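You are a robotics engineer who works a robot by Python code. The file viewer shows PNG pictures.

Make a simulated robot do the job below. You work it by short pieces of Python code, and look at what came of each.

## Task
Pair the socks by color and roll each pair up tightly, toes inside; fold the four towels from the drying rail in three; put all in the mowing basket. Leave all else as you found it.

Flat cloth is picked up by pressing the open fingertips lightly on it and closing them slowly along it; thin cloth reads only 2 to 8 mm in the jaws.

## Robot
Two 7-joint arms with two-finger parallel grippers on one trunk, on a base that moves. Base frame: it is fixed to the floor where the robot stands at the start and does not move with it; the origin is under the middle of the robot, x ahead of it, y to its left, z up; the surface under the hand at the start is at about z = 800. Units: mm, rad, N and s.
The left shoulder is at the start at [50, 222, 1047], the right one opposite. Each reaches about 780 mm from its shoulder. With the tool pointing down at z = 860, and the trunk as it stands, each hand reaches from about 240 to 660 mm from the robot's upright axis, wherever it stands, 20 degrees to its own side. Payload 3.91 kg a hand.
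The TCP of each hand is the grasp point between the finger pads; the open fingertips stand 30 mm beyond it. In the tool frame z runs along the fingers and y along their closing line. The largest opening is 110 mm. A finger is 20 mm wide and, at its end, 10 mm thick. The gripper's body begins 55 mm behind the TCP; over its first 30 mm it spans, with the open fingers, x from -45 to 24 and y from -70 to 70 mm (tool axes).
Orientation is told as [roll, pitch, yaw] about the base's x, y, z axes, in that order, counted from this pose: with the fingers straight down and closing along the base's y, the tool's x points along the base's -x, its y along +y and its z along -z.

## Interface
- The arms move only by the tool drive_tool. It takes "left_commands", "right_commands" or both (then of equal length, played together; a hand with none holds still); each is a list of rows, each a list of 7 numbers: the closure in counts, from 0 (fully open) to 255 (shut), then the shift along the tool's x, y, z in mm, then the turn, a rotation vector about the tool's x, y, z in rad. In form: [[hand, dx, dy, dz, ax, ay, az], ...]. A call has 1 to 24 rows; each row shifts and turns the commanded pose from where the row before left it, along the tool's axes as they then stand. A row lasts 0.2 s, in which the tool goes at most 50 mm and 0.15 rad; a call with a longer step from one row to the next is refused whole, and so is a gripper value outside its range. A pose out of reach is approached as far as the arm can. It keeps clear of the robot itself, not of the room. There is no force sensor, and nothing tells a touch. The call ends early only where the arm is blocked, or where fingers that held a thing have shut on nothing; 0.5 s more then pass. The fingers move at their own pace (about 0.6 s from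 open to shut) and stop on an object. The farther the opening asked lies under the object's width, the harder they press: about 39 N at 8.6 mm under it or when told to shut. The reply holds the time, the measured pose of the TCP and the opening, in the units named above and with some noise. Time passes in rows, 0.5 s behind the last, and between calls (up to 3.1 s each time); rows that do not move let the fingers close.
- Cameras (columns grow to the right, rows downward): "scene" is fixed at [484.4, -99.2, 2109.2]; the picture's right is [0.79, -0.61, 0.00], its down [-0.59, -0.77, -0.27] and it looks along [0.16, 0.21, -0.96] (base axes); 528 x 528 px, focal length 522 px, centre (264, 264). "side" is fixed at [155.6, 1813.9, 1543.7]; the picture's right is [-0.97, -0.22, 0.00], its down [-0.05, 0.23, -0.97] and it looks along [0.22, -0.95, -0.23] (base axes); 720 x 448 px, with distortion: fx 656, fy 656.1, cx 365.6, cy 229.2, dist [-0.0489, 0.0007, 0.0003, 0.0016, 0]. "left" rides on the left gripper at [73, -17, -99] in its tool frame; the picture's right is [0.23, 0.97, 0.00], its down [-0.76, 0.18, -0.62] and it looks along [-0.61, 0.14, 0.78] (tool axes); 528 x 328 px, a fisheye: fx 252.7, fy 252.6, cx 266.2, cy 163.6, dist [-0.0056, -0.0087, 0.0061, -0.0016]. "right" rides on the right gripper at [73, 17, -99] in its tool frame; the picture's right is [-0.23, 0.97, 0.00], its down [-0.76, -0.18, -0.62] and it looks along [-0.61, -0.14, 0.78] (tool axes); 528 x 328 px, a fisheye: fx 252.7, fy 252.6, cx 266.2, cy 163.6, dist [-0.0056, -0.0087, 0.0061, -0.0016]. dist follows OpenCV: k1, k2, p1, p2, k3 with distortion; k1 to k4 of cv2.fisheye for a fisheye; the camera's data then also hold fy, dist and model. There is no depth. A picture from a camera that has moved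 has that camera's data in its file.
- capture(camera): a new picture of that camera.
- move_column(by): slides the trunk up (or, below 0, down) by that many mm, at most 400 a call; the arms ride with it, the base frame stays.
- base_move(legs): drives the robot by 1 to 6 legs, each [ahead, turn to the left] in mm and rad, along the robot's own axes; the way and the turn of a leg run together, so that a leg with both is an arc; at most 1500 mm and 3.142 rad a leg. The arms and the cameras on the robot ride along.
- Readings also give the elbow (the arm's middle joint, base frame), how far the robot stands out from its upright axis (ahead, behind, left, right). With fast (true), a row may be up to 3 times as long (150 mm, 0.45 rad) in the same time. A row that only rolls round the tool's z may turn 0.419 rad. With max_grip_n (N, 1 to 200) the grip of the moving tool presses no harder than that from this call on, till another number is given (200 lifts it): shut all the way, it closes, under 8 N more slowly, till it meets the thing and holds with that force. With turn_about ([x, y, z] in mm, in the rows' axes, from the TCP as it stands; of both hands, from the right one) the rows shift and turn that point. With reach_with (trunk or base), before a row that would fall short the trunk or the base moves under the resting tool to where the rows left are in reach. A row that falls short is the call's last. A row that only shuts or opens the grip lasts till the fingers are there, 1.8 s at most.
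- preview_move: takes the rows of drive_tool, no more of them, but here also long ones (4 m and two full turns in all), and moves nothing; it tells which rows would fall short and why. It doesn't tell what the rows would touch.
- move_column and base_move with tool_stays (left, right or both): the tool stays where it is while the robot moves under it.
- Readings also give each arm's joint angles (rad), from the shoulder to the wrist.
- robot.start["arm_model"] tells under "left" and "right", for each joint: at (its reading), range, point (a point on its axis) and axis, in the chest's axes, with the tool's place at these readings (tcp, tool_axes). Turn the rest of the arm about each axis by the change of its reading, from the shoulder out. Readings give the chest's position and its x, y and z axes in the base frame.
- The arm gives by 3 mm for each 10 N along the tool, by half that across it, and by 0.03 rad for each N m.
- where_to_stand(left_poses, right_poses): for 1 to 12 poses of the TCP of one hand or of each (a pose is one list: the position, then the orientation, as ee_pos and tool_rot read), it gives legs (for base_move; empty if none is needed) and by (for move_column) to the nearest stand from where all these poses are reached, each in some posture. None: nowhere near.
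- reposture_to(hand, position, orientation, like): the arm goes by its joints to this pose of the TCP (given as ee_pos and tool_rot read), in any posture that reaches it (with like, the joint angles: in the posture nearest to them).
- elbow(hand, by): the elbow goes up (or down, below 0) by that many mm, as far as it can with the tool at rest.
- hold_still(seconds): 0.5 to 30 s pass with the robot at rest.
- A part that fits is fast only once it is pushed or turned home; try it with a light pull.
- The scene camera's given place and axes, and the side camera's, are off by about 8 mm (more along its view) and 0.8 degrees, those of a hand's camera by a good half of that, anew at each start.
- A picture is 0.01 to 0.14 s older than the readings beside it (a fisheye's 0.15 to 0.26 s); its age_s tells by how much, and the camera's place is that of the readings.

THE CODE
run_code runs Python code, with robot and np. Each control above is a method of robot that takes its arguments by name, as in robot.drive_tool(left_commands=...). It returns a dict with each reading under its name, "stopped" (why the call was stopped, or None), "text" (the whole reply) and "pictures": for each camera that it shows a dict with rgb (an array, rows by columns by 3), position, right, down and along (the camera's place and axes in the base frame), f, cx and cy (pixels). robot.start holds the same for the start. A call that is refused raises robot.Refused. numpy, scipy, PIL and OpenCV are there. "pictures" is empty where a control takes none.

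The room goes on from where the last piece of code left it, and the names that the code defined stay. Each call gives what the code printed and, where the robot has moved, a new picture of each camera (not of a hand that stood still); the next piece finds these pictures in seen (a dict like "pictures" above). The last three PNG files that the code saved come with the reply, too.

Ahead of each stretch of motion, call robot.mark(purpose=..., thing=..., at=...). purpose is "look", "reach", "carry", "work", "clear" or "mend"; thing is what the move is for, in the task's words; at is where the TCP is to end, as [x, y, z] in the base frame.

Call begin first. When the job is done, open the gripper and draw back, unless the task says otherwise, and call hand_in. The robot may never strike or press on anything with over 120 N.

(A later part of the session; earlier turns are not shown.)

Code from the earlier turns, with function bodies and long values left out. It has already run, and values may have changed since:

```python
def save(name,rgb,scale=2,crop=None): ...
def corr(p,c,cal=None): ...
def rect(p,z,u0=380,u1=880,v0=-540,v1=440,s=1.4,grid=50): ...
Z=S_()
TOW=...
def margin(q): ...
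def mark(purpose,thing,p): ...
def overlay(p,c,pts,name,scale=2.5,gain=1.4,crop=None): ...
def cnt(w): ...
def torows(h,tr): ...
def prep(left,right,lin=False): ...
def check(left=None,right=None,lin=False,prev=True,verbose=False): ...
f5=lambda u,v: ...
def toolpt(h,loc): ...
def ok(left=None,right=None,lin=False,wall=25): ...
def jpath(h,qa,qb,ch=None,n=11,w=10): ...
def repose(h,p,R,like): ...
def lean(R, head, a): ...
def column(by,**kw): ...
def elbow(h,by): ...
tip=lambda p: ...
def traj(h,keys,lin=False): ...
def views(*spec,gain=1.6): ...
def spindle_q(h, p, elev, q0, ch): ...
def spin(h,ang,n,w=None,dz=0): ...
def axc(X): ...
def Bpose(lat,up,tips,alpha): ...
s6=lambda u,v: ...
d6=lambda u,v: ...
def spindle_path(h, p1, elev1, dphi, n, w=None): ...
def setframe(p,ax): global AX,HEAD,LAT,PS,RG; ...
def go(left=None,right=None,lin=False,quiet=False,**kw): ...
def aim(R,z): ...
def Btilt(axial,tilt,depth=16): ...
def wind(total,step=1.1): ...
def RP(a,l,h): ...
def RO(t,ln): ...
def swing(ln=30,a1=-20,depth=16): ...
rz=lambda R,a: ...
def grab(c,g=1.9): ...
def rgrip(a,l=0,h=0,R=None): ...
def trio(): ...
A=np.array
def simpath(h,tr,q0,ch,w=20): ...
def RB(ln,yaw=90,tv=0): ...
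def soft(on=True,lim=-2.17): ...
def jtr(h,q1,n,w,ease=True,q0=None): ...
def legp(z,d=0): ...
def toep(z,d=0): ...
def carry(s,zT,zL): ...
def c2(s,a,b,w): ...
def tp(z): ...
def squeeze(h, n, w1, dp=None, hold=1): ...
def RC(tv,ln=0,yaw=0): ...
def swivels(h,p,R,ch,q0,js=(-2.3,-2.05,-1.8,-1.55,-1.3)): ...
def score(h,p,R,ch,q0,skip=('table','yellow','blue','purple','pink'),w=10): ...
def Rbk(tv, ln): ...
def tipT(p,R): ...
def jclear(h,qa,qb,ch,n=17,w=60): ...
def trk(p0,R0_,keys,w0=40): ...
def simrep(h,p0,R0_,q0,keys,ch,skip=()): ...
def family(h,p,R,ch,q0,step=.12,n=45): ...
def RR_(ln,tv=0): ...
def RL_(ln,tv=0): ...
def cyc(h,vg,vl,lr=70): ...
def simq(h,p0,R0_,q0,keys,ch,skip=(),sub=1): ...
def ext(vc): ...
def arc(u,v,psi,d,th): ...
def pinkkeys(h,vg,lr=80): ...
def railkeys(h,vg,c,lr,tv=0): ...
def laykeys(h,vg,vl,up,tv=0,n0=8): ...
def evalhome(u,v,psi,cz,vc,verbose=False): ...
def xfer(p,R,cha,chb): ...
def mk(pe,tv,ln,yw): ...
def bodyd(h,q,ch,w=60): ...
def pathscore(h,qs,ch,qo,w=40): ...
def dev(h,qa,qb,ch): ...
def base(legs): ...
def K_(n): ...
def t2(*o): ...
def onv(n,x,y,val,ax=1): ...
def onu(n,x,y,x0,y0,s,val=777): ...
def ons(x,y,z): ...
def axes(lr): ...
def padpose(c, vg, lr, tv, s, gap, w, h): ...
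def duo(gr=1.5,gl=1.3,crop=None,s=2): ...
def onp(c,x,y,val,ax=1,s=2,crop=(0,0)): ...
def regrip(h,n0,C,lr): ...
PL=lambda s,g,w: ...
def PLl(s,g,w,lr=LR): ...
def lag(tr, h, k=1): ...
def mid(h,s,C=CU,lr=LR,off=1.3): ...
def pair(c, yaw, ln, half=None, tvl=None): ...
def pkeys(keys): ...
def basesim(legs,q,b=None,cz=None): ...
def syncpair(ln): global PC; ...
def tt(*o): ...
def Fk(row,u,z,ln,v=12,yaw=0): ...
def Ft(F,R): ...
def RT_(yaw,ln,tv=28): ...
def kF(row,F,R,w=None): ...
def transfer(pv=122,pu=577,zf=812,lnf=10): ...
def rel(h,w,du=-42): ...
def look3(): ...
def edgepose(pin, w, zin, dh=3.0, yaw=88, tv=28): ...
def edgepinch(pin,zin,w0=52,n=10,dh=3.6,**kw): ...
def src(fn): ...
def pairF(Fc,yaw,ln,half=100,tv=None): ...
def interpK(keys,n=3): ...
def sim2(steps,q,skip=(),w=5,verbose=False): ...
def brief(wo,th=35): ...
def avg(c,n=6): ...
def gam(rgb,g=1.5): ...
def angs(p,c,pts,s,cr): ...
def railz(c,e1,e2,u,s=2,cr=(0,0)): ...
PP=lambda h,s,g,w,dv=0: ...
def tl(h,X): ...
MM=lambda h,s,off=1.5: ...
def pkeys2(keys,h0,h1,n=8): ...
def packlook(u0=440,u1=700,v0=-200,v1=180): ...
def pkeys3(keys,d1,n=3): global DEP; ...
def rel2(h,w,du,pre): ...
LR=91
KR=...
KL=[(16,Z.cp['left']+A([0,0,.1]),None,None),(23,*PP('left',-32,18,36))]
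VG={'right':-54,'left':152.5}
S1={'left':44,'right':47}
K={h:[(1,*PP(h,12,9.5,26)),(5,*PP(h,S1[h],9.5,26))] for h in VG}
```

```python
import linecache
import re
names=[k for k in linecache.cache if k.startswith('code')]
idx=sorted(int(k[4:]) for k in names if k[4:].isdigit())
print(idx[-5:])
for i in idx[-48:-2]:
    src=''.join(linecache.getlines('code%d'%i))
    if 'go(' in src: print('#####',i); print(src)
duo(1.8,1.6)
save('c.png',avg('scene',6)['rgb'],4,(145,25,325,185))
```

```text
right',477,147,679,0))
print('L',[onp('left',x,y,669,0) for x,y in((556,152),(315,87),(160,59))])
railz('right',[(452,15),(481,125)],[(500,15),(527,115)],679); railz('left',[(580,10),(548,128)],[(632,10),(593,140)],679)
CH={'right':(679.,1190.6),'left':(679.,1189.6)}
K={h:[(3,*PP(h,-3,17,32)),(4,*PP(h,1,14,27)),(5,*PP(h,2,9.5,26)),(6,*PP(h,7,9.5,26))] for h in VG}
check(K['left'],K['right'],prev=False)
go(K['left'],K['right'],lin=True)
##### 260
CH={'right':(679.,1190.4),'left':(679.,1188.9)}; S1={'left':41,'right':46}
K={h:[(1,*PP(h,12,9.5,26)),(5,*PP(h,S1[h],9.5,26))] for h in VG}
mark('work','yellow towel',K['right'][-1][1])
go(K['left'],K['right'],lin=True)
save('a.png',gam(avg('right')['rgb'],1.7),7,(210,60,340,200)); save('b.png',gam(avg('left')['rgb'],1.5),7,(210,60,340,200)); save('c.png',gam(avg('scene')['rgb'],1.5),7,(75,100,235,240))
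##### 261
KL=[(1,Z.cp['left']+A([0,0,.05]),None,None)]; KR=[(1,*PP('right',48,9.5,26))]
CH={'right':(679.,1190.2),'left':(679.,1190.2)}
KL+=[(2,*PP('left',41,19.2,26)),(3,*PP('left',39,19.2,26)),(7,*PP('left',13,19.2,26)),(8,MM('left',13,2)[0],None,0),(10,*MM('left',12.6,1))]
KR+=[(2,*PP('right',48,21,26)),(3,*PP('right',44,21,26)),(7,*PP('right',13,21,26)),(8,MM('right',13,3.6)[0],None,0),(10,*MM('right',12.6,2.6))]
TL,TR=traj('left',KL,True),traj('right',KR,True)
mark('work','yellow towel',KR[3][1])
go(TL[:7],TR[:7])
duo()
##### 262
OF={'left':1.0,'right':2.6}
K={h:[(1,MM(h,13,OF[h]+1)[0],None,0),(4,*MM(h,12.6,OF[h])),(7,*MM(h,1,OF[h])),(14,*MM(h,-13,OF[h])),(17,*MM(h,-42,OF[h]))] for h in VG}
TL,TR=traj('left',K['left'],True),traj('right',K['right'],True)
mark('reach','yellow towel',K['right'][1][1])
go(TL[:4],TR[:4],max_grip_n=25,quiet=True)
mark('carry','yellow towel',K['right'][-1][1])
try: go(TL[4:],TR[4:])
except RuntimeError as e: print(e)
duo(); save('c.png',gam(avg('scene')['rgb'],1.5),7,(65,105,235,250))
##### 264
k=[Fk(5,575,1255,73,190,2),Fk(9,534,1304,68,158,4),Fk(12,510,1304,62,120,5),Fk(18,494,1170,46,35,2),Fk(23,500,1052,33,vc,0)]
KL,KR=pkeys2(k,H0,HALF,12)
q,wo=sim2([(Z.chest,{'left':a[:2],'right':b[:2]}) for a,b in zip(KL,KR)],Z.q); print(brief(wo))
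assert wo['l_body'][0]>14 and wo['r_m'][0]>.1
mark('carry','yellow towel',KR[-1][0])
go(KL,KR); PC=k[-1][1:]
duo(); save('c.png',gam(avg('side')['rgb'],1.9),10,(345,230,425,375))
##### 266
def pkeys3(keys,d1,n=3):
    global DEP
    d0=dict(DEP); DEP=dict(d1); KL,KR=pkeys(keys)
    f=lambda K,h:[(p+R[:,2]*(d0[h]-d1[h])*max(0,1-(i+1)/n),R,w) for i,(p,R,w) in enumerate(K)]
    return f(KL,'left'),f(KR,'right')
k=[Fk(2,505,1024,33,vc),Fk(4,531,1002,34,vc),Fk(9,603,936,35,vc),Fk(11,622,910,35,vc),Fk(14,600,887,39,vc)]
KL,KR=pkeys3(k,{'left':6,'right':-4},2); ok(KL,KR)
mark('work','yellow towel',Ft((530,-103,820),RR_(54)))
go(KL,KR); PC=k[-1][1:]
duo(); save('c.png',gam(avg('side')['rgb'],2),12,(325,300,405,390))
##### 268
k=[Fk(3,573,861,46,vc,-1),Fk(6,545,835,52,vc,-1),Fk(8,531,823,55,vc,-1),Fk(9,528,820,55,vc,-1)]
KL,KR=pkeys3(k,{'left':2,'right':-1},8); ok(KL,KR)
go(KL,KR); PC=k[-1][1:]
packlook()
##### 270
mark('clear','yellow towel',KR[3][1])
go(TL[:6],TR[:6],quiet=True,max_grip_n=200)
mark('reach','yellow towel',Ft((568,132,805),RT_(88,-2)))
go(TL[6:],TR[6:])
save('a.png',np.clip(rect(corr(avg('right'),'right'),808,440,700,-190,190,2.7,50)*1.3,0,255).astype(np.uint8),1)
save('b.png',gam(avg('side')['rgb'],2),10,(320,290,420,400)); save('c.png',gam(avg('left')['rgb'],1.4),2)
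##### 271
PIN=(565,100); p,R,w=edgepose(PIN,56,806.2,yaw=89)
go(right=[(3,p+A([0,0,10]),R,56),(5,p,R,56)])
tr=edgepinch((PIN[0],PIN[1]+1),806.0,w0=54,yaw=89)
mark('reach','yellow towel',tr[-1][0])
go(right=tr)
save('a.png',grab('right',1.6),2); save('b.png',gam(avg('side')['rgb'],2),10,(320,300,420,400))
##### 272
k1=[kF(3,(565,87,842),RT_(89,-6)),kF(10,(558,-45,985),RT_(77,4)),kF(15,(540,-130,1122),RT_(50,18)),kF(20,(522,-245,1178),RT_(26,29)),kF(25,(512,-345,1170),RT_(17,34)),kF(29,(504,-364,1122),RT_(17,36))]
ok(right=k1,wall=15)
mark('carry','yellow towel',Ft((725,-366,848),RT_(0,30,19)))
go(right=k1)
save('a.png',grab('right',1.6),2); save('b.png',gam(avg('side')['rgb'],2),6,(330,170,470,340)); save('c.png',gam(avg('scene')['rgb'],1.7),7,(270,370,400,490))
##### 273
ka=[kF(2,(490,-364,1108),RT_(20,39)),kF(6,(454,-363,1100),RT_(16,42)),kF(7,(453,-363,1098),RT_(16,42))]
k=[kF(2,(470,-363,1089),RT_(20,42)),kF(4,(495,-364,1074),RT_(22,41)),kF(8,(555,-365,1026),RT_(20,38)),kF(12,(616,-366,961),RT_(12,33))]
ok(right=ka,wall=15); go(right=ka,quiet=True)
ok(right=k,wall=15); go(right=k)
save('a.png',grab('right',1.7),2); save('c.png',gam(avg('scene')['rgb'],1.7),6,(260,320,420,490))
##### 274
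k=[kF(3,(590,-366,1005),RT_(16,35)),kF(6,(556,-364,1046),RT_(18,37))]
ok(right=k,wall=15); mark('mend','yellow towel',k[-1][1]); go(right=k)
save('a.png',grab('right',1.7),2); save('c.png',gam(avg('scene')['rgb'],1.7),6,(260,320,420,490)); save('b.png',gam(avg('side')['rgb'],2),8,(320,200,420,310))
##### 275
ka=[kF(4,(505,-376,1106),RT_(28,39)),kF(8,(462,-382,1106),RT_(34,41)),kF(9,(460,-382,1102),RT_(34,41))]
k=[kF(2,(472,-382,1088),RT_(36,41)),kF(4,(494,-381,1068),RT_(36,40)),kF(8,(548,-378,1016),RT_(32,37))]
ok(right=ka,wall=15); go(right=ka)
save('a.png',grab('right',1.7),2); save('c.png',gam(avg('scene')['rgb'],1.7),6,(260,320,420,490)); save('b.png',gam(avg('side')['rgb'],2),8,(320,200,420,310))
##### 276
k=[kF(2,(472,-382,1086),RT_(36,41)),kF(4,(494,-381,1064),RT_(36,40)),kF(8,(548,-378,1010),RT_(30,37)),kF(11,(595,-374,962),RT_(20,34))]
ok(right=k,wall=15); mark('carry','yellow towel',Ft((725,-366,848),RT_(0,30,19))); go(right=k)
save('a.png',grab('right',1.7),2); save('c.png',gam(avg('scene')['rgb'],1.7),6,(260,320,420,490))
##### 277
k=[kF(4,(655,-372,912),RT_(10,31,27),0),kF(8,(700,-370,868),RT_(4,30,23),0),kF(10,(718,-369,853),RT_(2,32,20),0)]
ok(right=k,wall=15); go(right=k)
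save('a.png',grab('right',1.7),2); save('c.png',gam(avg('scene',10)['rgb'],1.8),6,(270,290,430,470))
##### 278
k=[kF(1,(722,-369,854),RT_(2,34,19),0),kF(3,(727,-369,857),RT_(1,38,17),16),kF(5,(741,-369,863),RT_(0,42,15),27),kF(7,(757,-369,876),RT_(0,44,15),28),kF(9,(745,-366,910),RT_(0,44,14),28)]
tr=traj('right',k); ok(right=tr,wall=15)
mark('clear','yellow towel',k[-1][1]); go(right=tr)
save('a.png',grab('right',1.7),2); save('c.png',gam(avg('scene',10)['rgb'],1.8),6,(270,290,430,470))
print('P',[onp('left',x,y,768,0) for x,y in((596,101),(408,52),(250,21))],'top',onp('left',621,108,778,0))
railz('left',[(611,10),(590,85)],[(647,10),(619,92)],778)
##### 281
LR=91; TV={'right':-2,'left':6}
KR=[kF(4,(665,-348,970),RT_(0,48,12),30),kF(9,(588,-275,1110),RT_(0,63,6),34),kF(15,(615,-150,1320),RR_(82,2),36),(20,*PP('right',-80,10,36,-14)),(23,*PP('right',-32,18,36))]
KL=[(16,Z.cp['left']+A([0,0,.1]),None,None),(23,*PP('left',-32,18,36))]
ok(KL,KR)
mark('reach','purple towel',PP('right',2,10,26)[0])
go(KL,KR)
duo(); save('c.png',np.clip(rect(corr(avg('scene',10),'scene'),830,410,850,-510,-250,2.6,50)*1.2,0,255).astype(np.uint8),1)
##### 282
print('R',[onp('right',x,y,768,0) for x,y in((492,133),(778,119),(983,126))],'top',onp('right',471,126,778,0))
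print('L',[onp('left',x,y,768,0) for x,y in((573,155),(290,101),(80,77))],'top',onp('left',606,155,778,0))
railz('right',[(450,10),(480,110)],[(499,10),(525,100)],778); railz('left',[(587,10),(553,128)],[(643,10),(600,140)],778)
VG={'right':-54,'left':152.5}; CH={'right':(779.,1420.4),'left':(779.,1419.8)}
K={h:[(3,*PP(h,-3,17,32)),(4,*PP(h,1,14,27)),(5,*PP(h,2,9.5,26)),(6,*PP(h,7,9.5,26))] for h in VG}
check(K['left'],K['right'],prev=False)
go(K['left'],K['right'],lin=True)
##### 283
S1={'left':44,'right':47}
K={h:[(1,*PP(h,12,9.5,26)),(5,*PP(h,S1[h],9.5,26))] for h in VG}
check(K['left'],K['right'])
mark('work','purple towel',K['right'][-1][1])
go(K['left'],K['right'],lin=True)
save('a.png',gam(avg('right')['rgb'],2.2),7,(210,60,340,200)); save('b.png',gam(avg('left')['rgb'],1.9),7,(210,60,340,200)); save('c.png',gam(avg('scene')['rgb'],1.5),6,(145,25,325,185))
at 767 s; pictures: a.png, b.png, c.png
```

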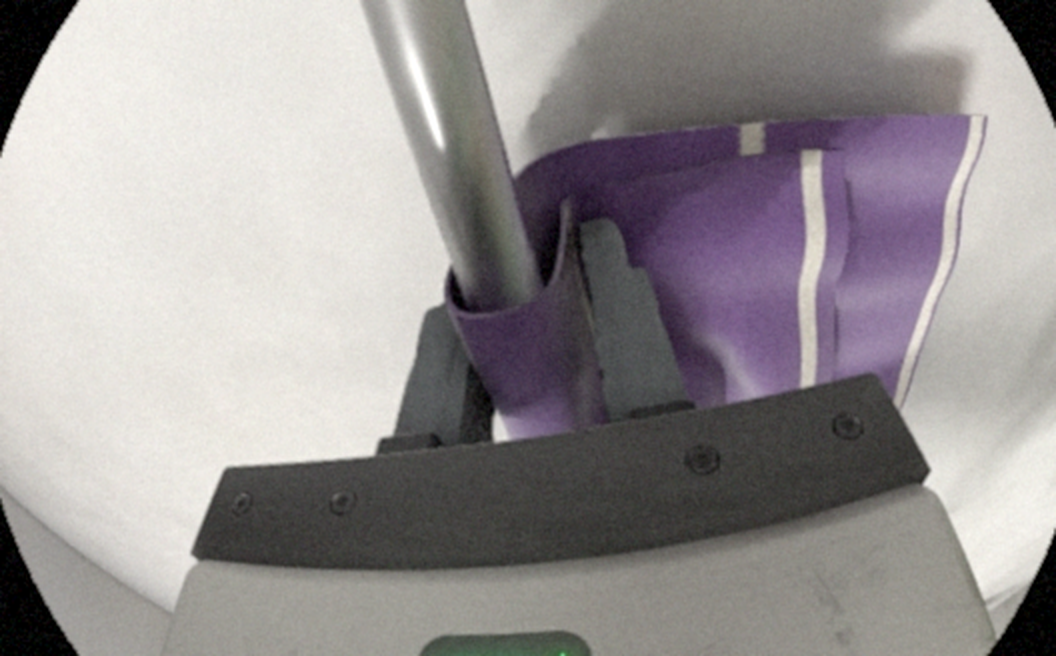

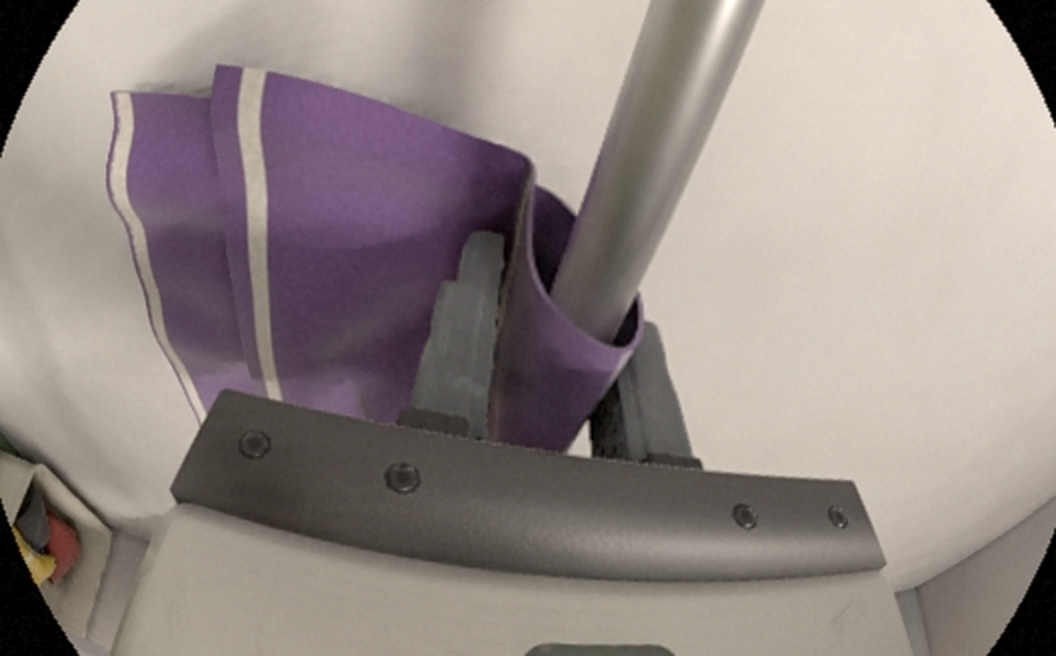

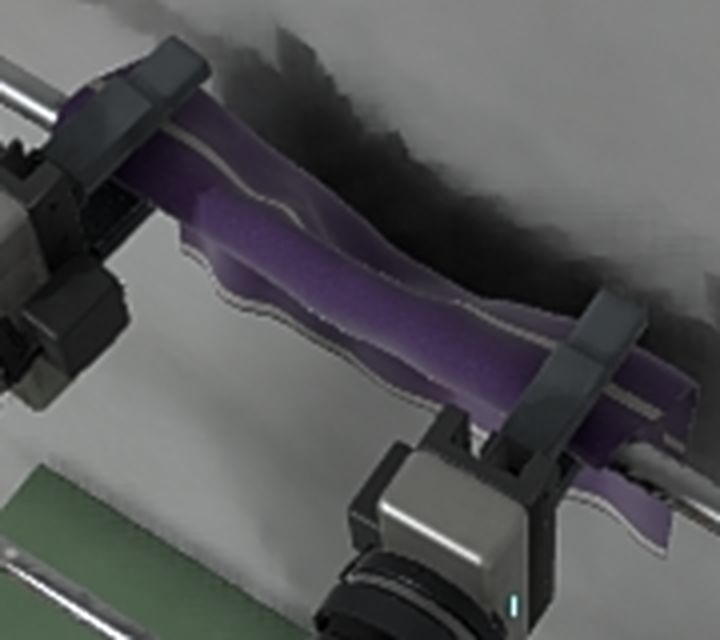

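```python
G2={'left':20.5,'right':21.0}
K={h:[(1,*PP(h,S1[h],G2[h],26)),(2,*PP(h,S1[h]-3,G2[h],26)),(6,*PP(h,13,G2[h],26))] for h in VG}
check(K['left'],K['right'],lin=True,prev=False)
mark('work','purple towel',K['right'][-1][1])
go(K['left'],K['right'],lin=True)
duo(1.8,1.6); save('c.png',gam(avg('scene')['rgb'],1.5),6,(145,25,325,185))
```

```text
left n 6 step 11 mm 0.000 rad ikerr 0.0 marg 0.38 q [ 2.1   0.13 -1.74  0.86  0.78 -0.68 -0.41] elb [ 359.  350. 1339.] {'urail': (-10, 2), 'purple': (-27, 2)}
right n 6 step 12 mm 0.000 rad ikerr 0.1 marg 0.67 q [ 1.86  0.39 -1.22  1.05  0.56 -0.83 -0.74] elb [ 372. -210. 1279.] {'urail': (-11, 3), 'purple': (-25, 3)}
arm-arm 129
left p [ 762.7  152.9 1423.6] err [ 0.6 -2.7 -3.4] [ 0.002  0.003 -0.004] w 25.8 q [ 2.12  0.13 -1.77  0.88  0.8  -0.68 -0.39] elb [ 358.  350. 1341.]
right p [ 761.3  -52.6 1423.4] err [-0.6  2.4 -4.7] [-0.004 -0.004 -0.002] w 26.2 q [ 1.87  0.4  -1.25  1.08  0.55 -0.83 -0.7 ] elb [ 372. -213. 1278.]
chest [  54.   106.6 1190. ] psi 0.3 t 768.7 stopped None
at 770 s; pictures: scene, right, left, side, a.png, b.png, c.png
```

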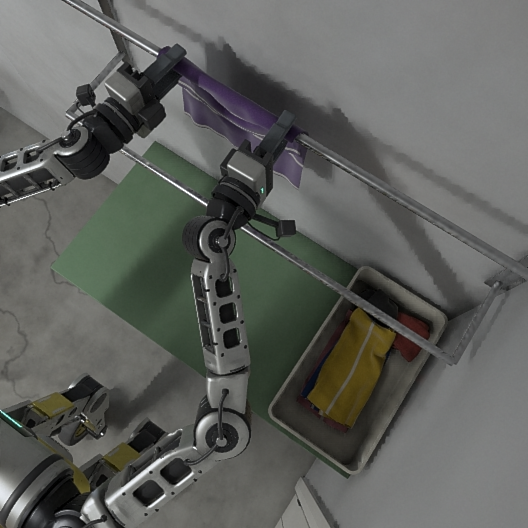

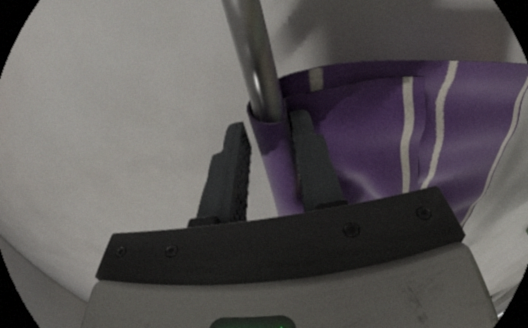

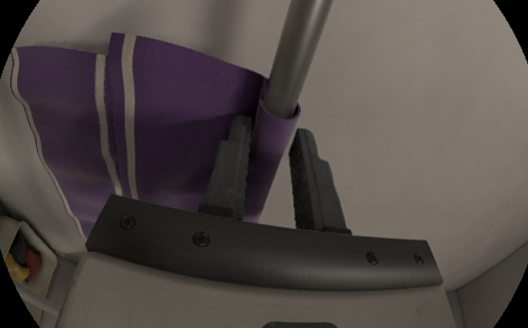

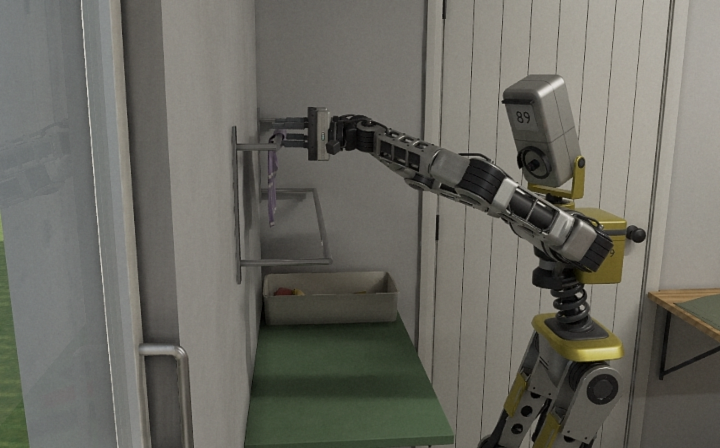

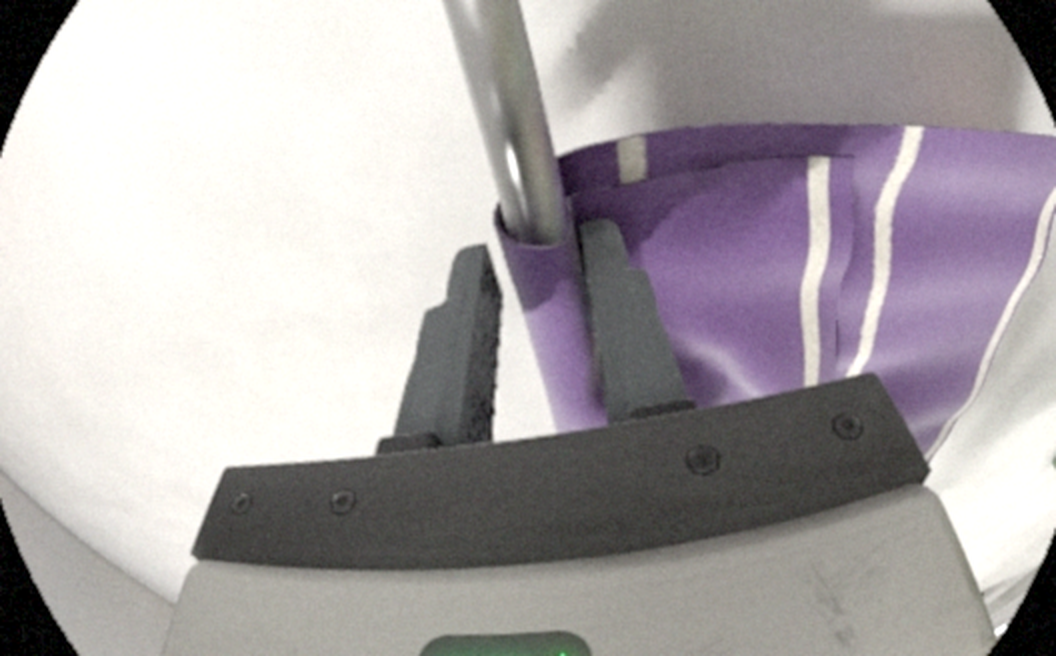

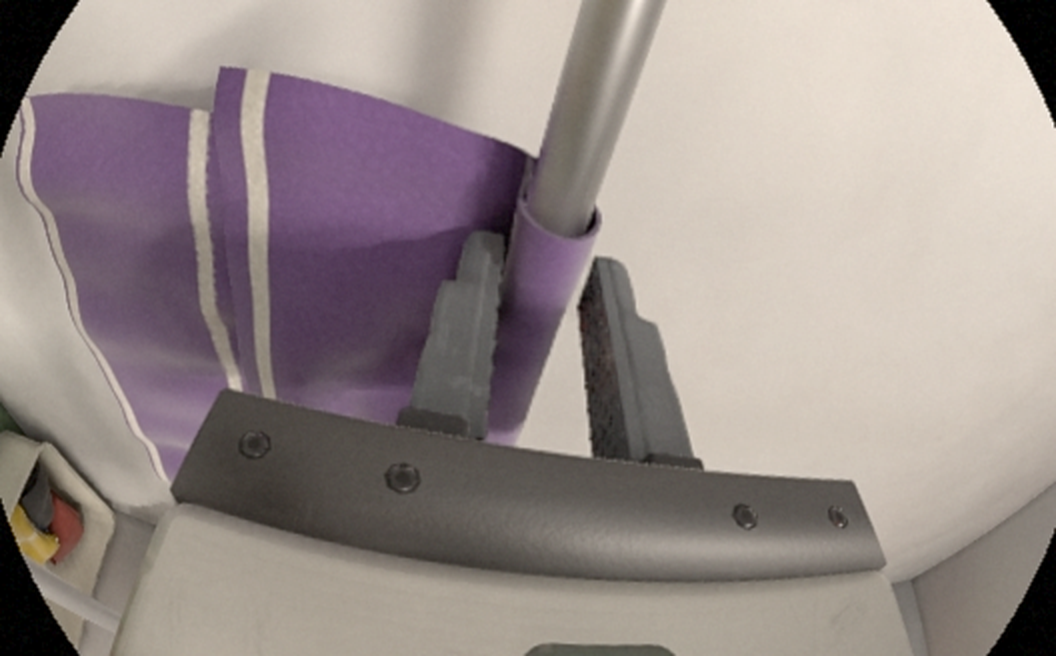

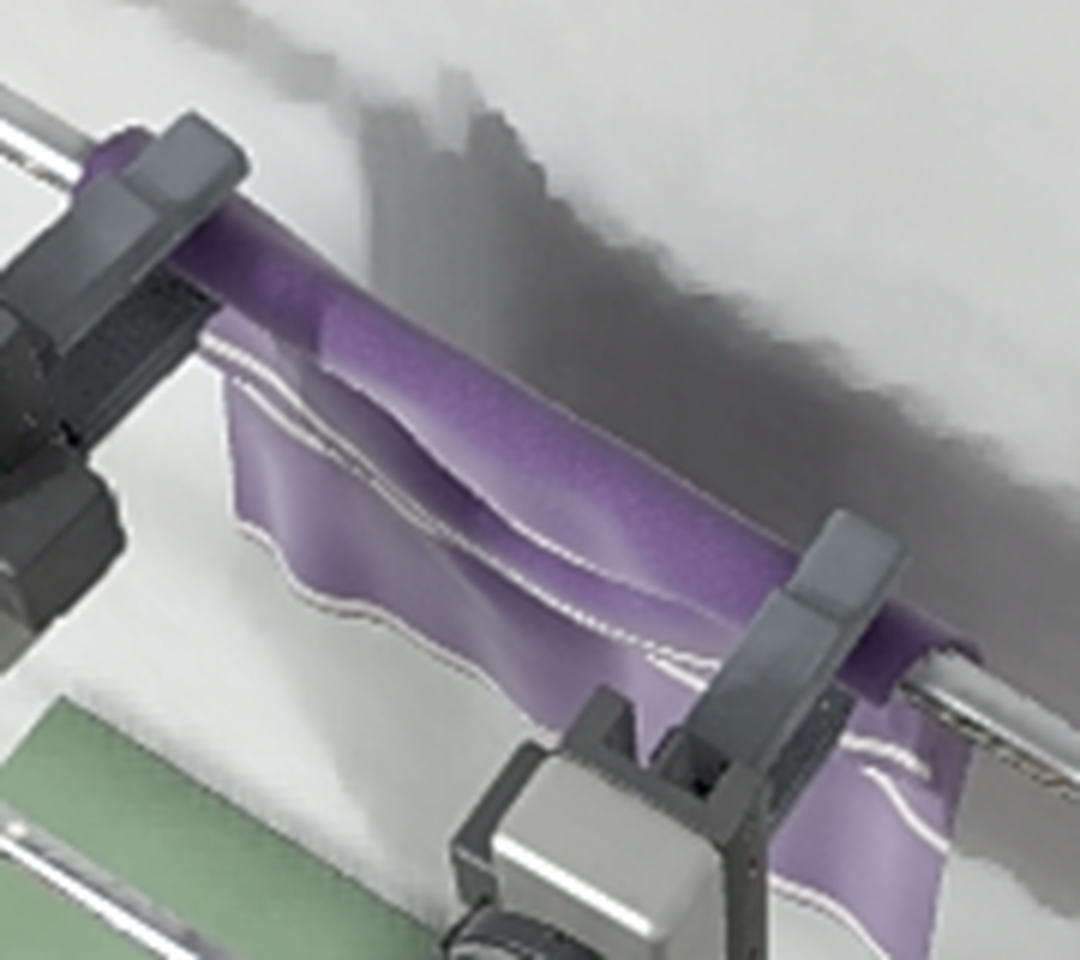

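```python
OF={'left':2.0,'right':3.0}
K={h:[(1,MM(h,13,OF[h]+1)[0],None,0),(4,*MM(h,12.6,OF[h])),(7,*MM(h,1,OF[h])),(14,*MM(h,-13,OF[h])),(17,*MM(h,-42,OF[h]))] for h in VG}
TL,TR=traj('left',K['left'],True),traj('right',K['right'],True)
mark('reach','purple towel',K['right'][1][1])
go(TL[:4],TR[:4],max_grip_n=25,quiet=False)
mark('carry','purple towel',K['right'][-1][1])
try: go(TL[4:],TR[4:])
except RuntimeError as e: print(e)
duo(1.8,1.6); save('c.png',gam(avg('scene')['rgb'],1.5),6,(125,35,315,205))
```

```text
left p [ 761.5  153.  1420. ] err [-0.2 -2.6 -1.5] [ 0.     0.001 -0.004] w 18.2 q [ 2.11  0.14 -1.77  0.9   0.77 -0.68 -0.36] elb [ 359.  353. 1340.]
right p [ 761.7  -52.4 1419.7] err [ 0.1  2.6 -3.4] [-0.008 -0.002 -0.002] w 18.6 q [ 1.86  0.41 -1.25  1.09  0.54 -0.83 -0.7 ] elb [ 372. -214. 1277.]
chest [  53.9  106.5 1190.2] psi 0.3 t 771.7 stopped None
left p [ 705.5  153.8 1418.9] err [-1.6 -1.8 -1.6] [ 0.003  0.001 -0.001] w 2.3 q [ 2.19  0.28 -1.78  1.26  0.7  -0.86 -0.21] elb [ 340.  396. 1357.]
right p [ 704.9  -52.7 1419. ] err [-2.1  2.3 -3.1] [-0.003 -0.007 -0.002] w 8.7 q [ 1.85  0.55 -1.22  1.41  0.51 -1.01 -0.61] elb [ 357. -253. 1269.]
chest [  53.1  106.8 1190.3] psi 0.3 t 775.0 stopped None
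at 777 s; pictures: scene, right, left, side, a.png, b.png, c.png
```

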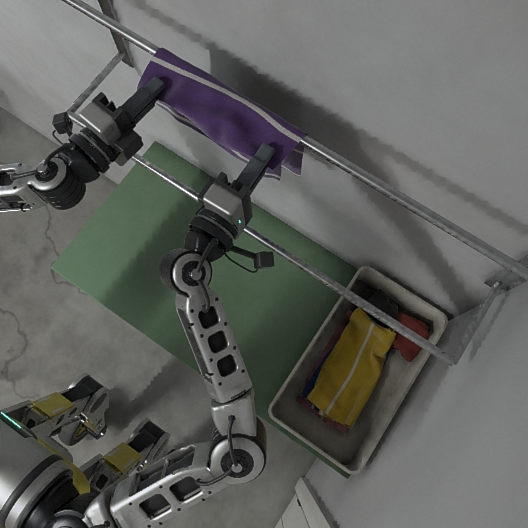

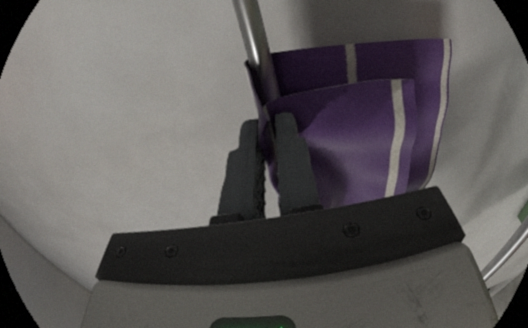

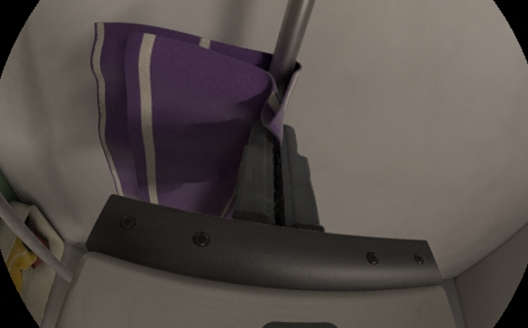

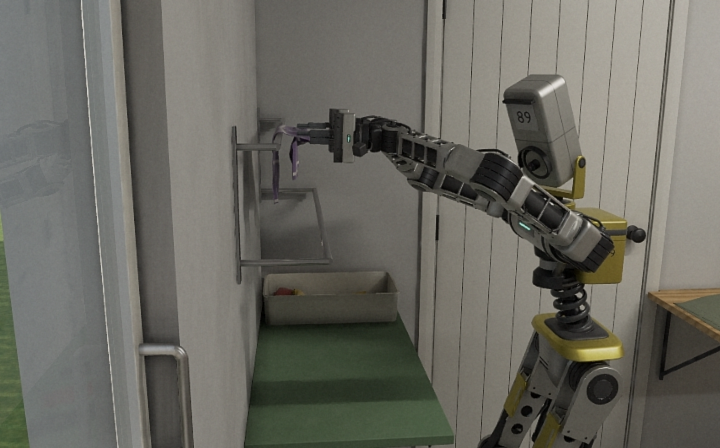

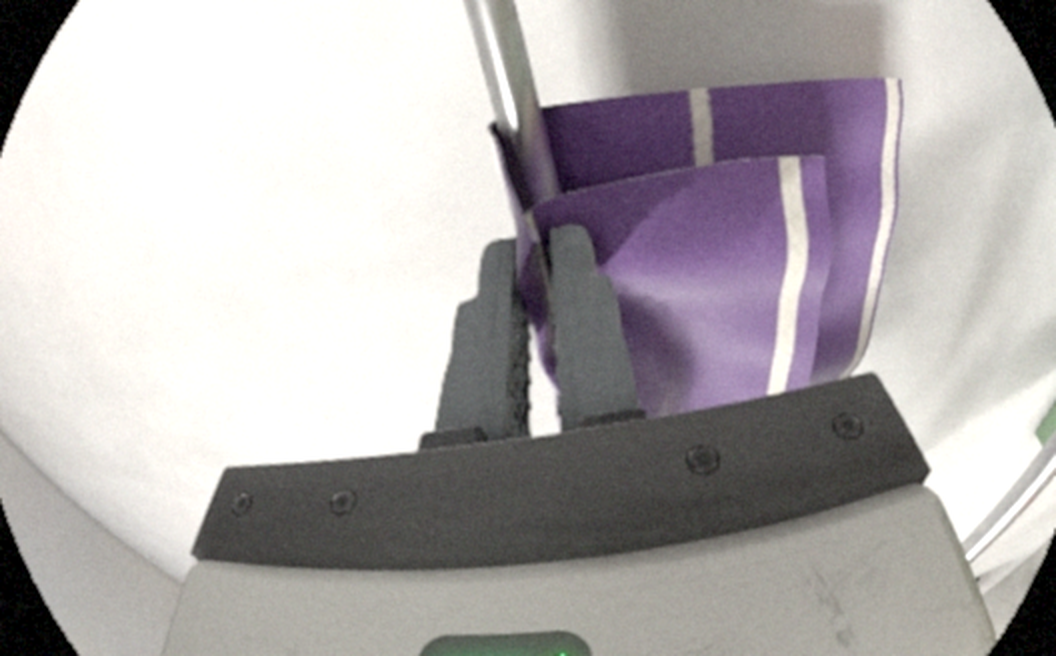

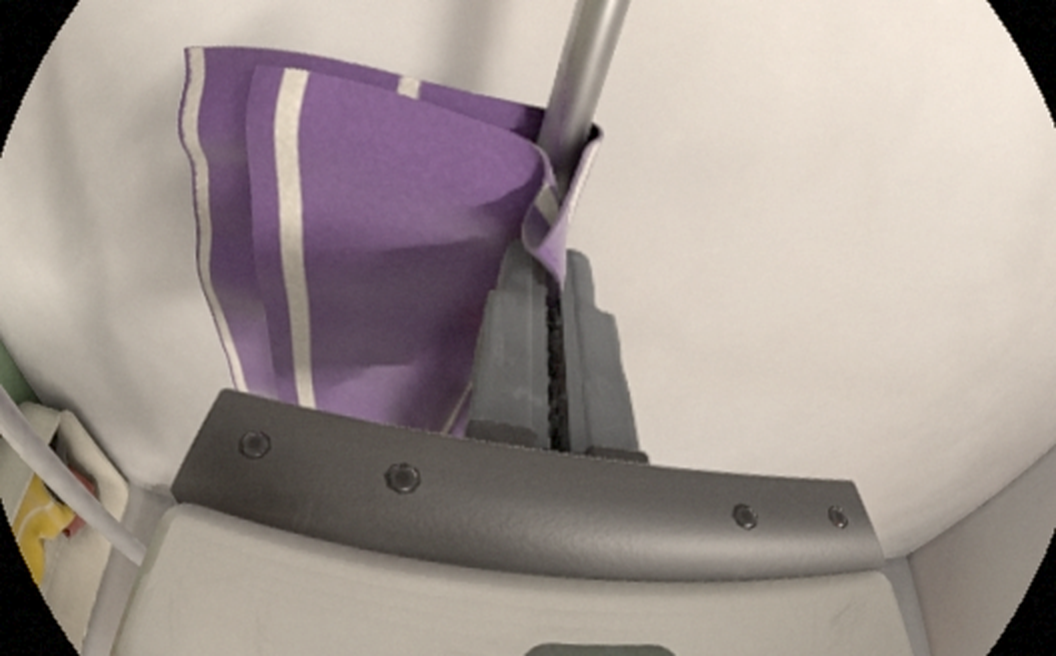

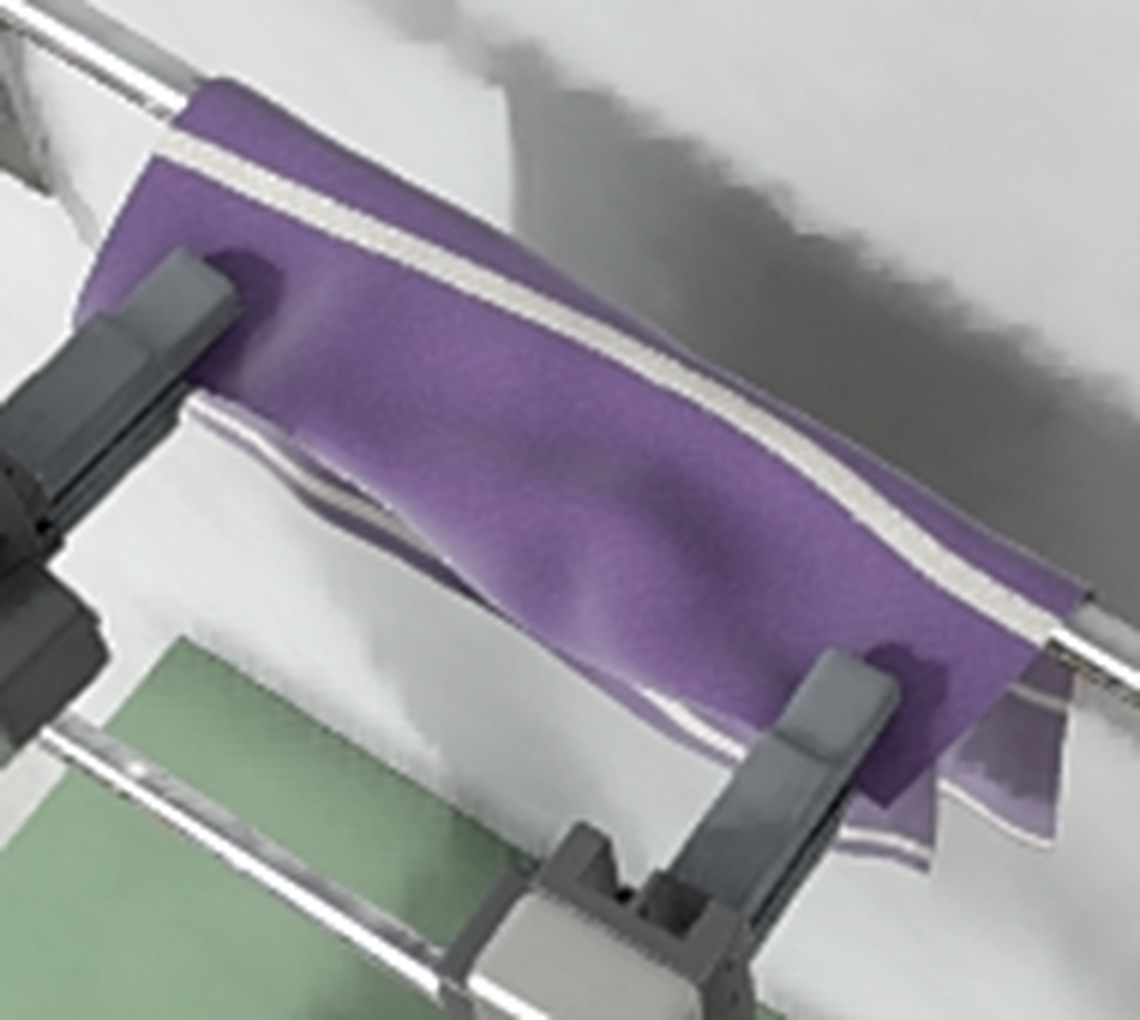

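```python
r=robot.capture(camera='right'); print(r['text'])
save('a.png',gam(avg('right',10)['rgb'],2.2),7,(210,60,340,220)); save('b.png',gam(avg('left',10)['rgb'],1.9),7,(210,50,340,220)); save('c.png',gam(avg('side',10)['rgb'],1.9),12,(260,105,345,205))
```

```text
taken
at 777 s; pictures: a.png, b.png, c.png
```

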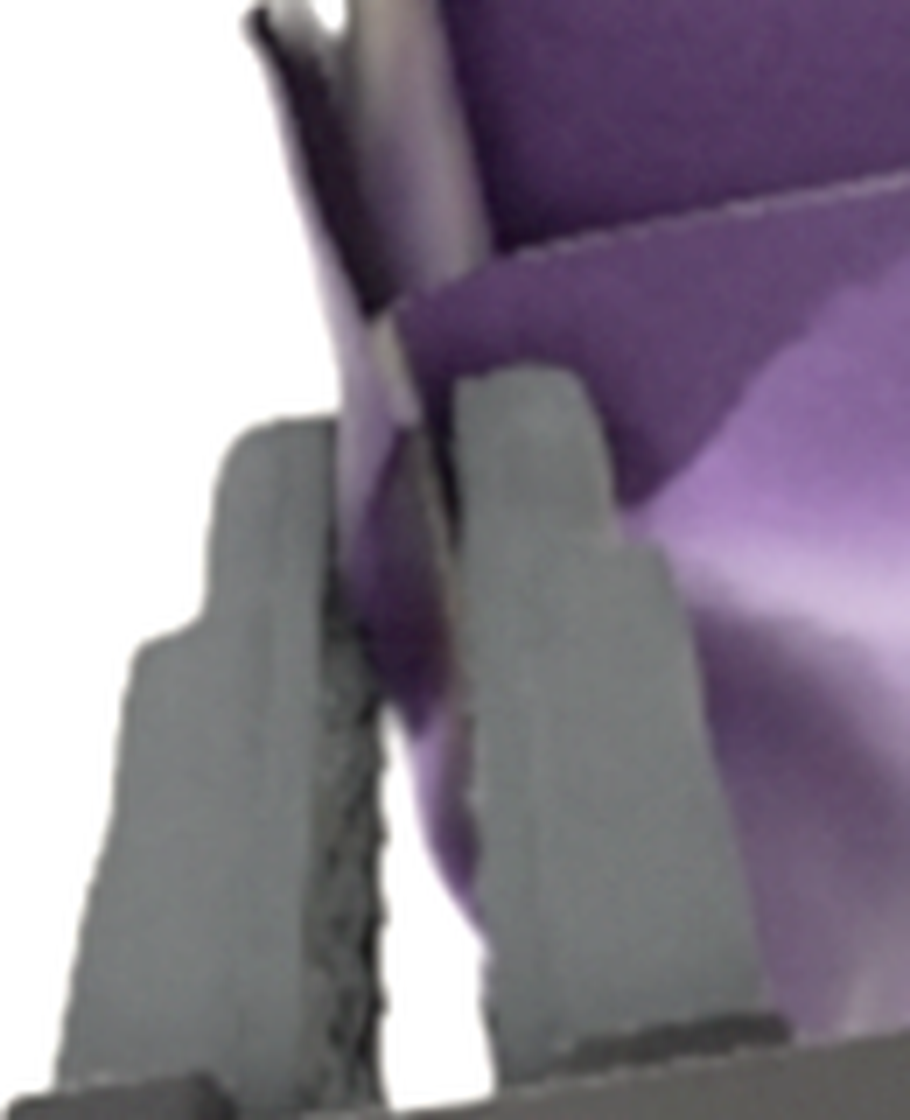

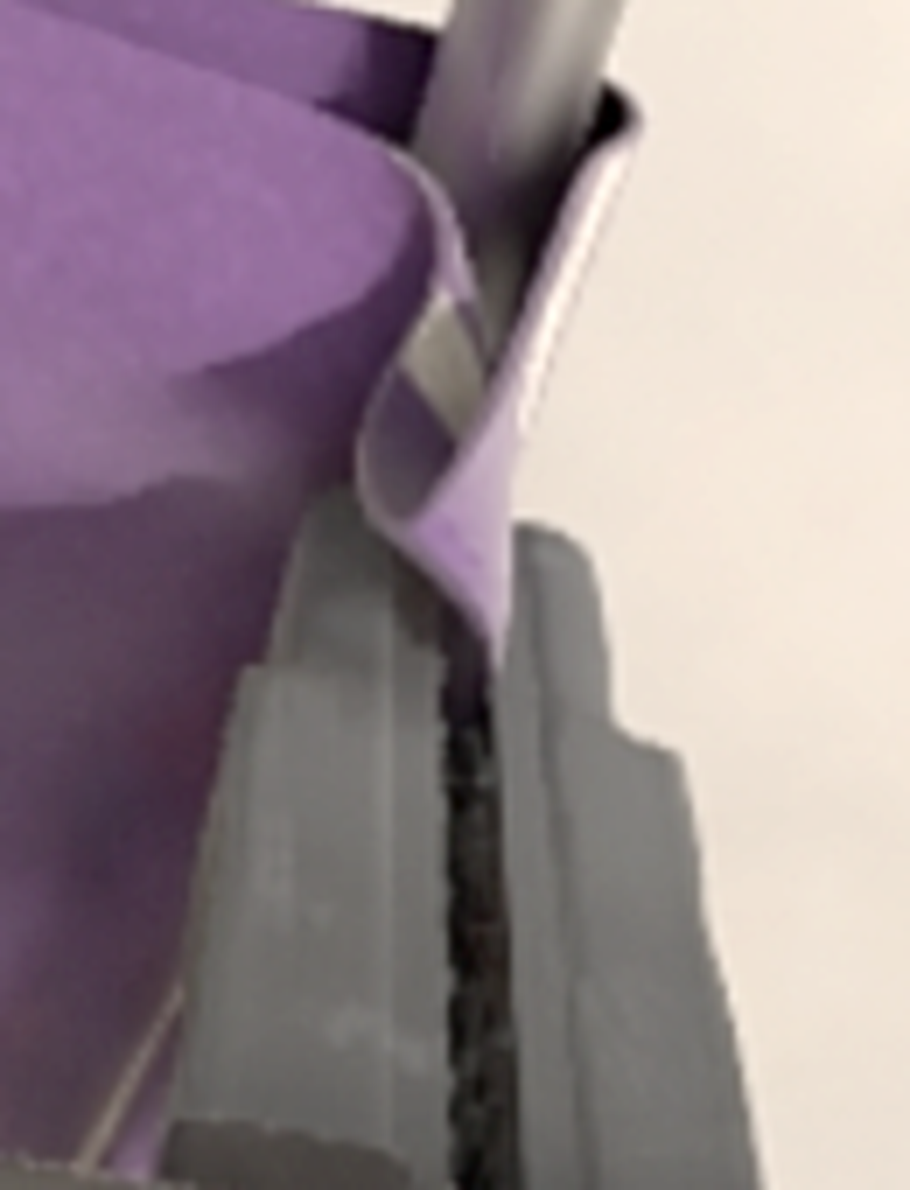

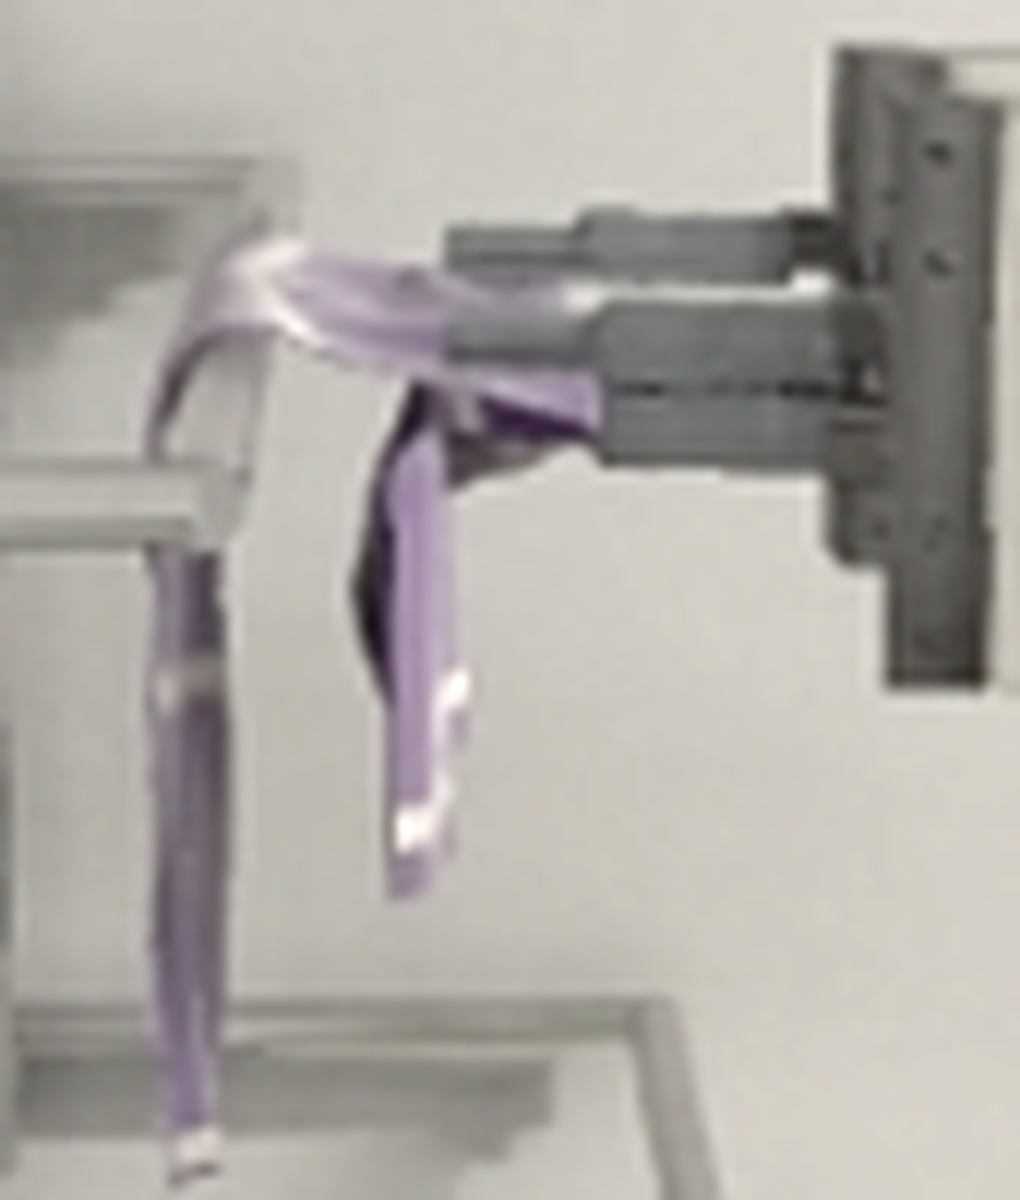

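```python
TOW.pop('purple',None); DEP={'left':0,'right':0}
H0=HALF=(Z.cp['left'][1]-Z.cp['right'][1])/2
PC=((Z.cp['left']+Z.cp['right'])/2,0,LR); print(PC,H0)
HALF=H0+2.8; vc=0
k=[Fk(4,670,1485,82,48),Fk(7,600,1535,84,45),Fk(10,560,1480,78,35),Fk(15,520,1300,60,15),Fk(19,494,1170,46,5),Fk(24,500,1058,33,vc)]
KL,KR=pkeys2(k,H0,HALF,14)
q,wo=sim2([(Z.chest,{'left':a[:2],'right':b[:2]}) for a,b in zip(KL,KR)],Z.q); print(brief(wo))
check(KL,KR)
for i,a in enumerate(KR): print(i+1,(a[0]+30*a[1][:,2]).round())
```

```text
(array([ 707.05863019,   50.2944345 , 1421.34463954]), 0, 91) 105.34141939955232
{'l_body': (34, 12), 'r_m': (np.float64(0.17), 19)}
left n 24 step 39 mm 0.069 rad ikerr 0.0 marg 0.42 q [ 2.04  0.32 -1.85  2.01  1.32 -1.23  0.16] elb [ 361.  406. 1315.] {}
right n 24 step 39 mm 0.069 rad ikerr 0.0 marg 0.17 q [ 1.51  1.1  -1.29  2.28  1.18 -1.5  -0.41] elb [ 259. -370. 1187.] {}
arm-arm 129
every row is in reach
1 [ 725.  -55. 1434.]
2 [ 708.  -55. 1450.]
3 [ 690.  -56. 1468.]
4 [ 670.  -57. 1485.]
5 [ 647.  -58. 1505.]
6 [ 621.  -59. 1526.]
7 [ 600.  -61. 1535.]
8 [ 584.  -63. 1526.]
9 [ 571.  -67. 1505.]
10 [ 560.  -71. 1480.]
11 [ 551.  -75. 1452.]
12 [ 542.  -80. 1416.]
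13 [ 534.  -84. 1377.]
14 [ 527.  -89. 1337.]
15 [ 520.  -92. 1300.]
16 [ 512.  -95. 1266.]
17 [ 504.  -98. 1231.]
18 [ 497. -100. 1199.]
19 [ 494. -102. 1170.]
20 [ 494. -103. 1143.]
21 [ 495. -105. 1117.]
22 [ 497. -106. 1093.]
23 [ 499. -106. 1073.]
24 [ 500. -107. 1058.]
at 777 s; pictures: scene, side
```

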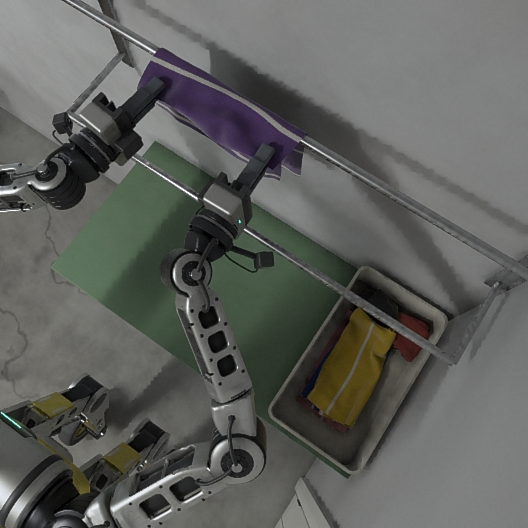

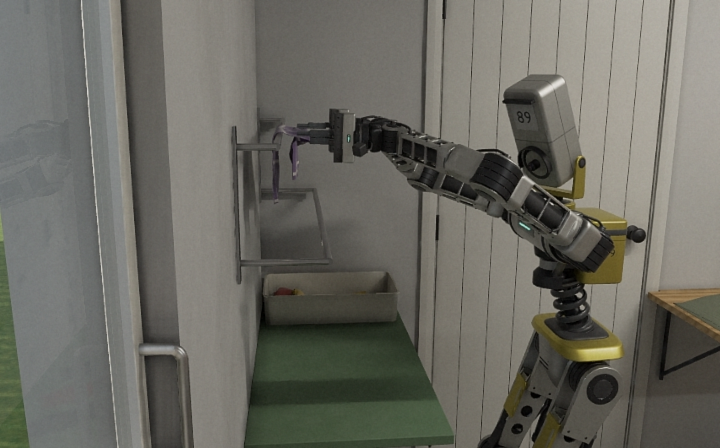

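```python
mark('carry','purple towel',KR[-1][0])
try: go(KL[:4],KR[:4],max_grip_n=200)
except RuntimeError as e: print(e)
save('a.png',gam(avg('right',8)['rgb'],2.0),3,(150,0,528,260)); save('b.png',gam(avg('left',8)['rgb'],1.7),3,(0,0,378,260)); save('c.png',gam(avg('scene')['rgb'],1.5),5,(85,25,315,225))
```

```text
left p [ 639.8  152.9 1487.6] err [-0.5 -1.3 -1.6] [ 0.    -0.001 -0.004] w 2.3 q [ 2.37  0.28 -1.65  1.23  1.1  -1.05 -0.52] elb [ 306.  393. 1397.]
right p [ 637.6  -55.  1486.2] err [-2.7  3.1 -3. ] [-0.003 -0.005  0.003] w 2.7 q [ 2.05  0.52 -1.14  1.4   0.82 -1.29 -0.79] elb [ 338. -247. 1321.]
chest [  52.9  106.8 1190.3] psi 0.3 t 778.9 stopped None
at 780 s; pictures: scene, right, left, side, a.png, b.png, c.png
```

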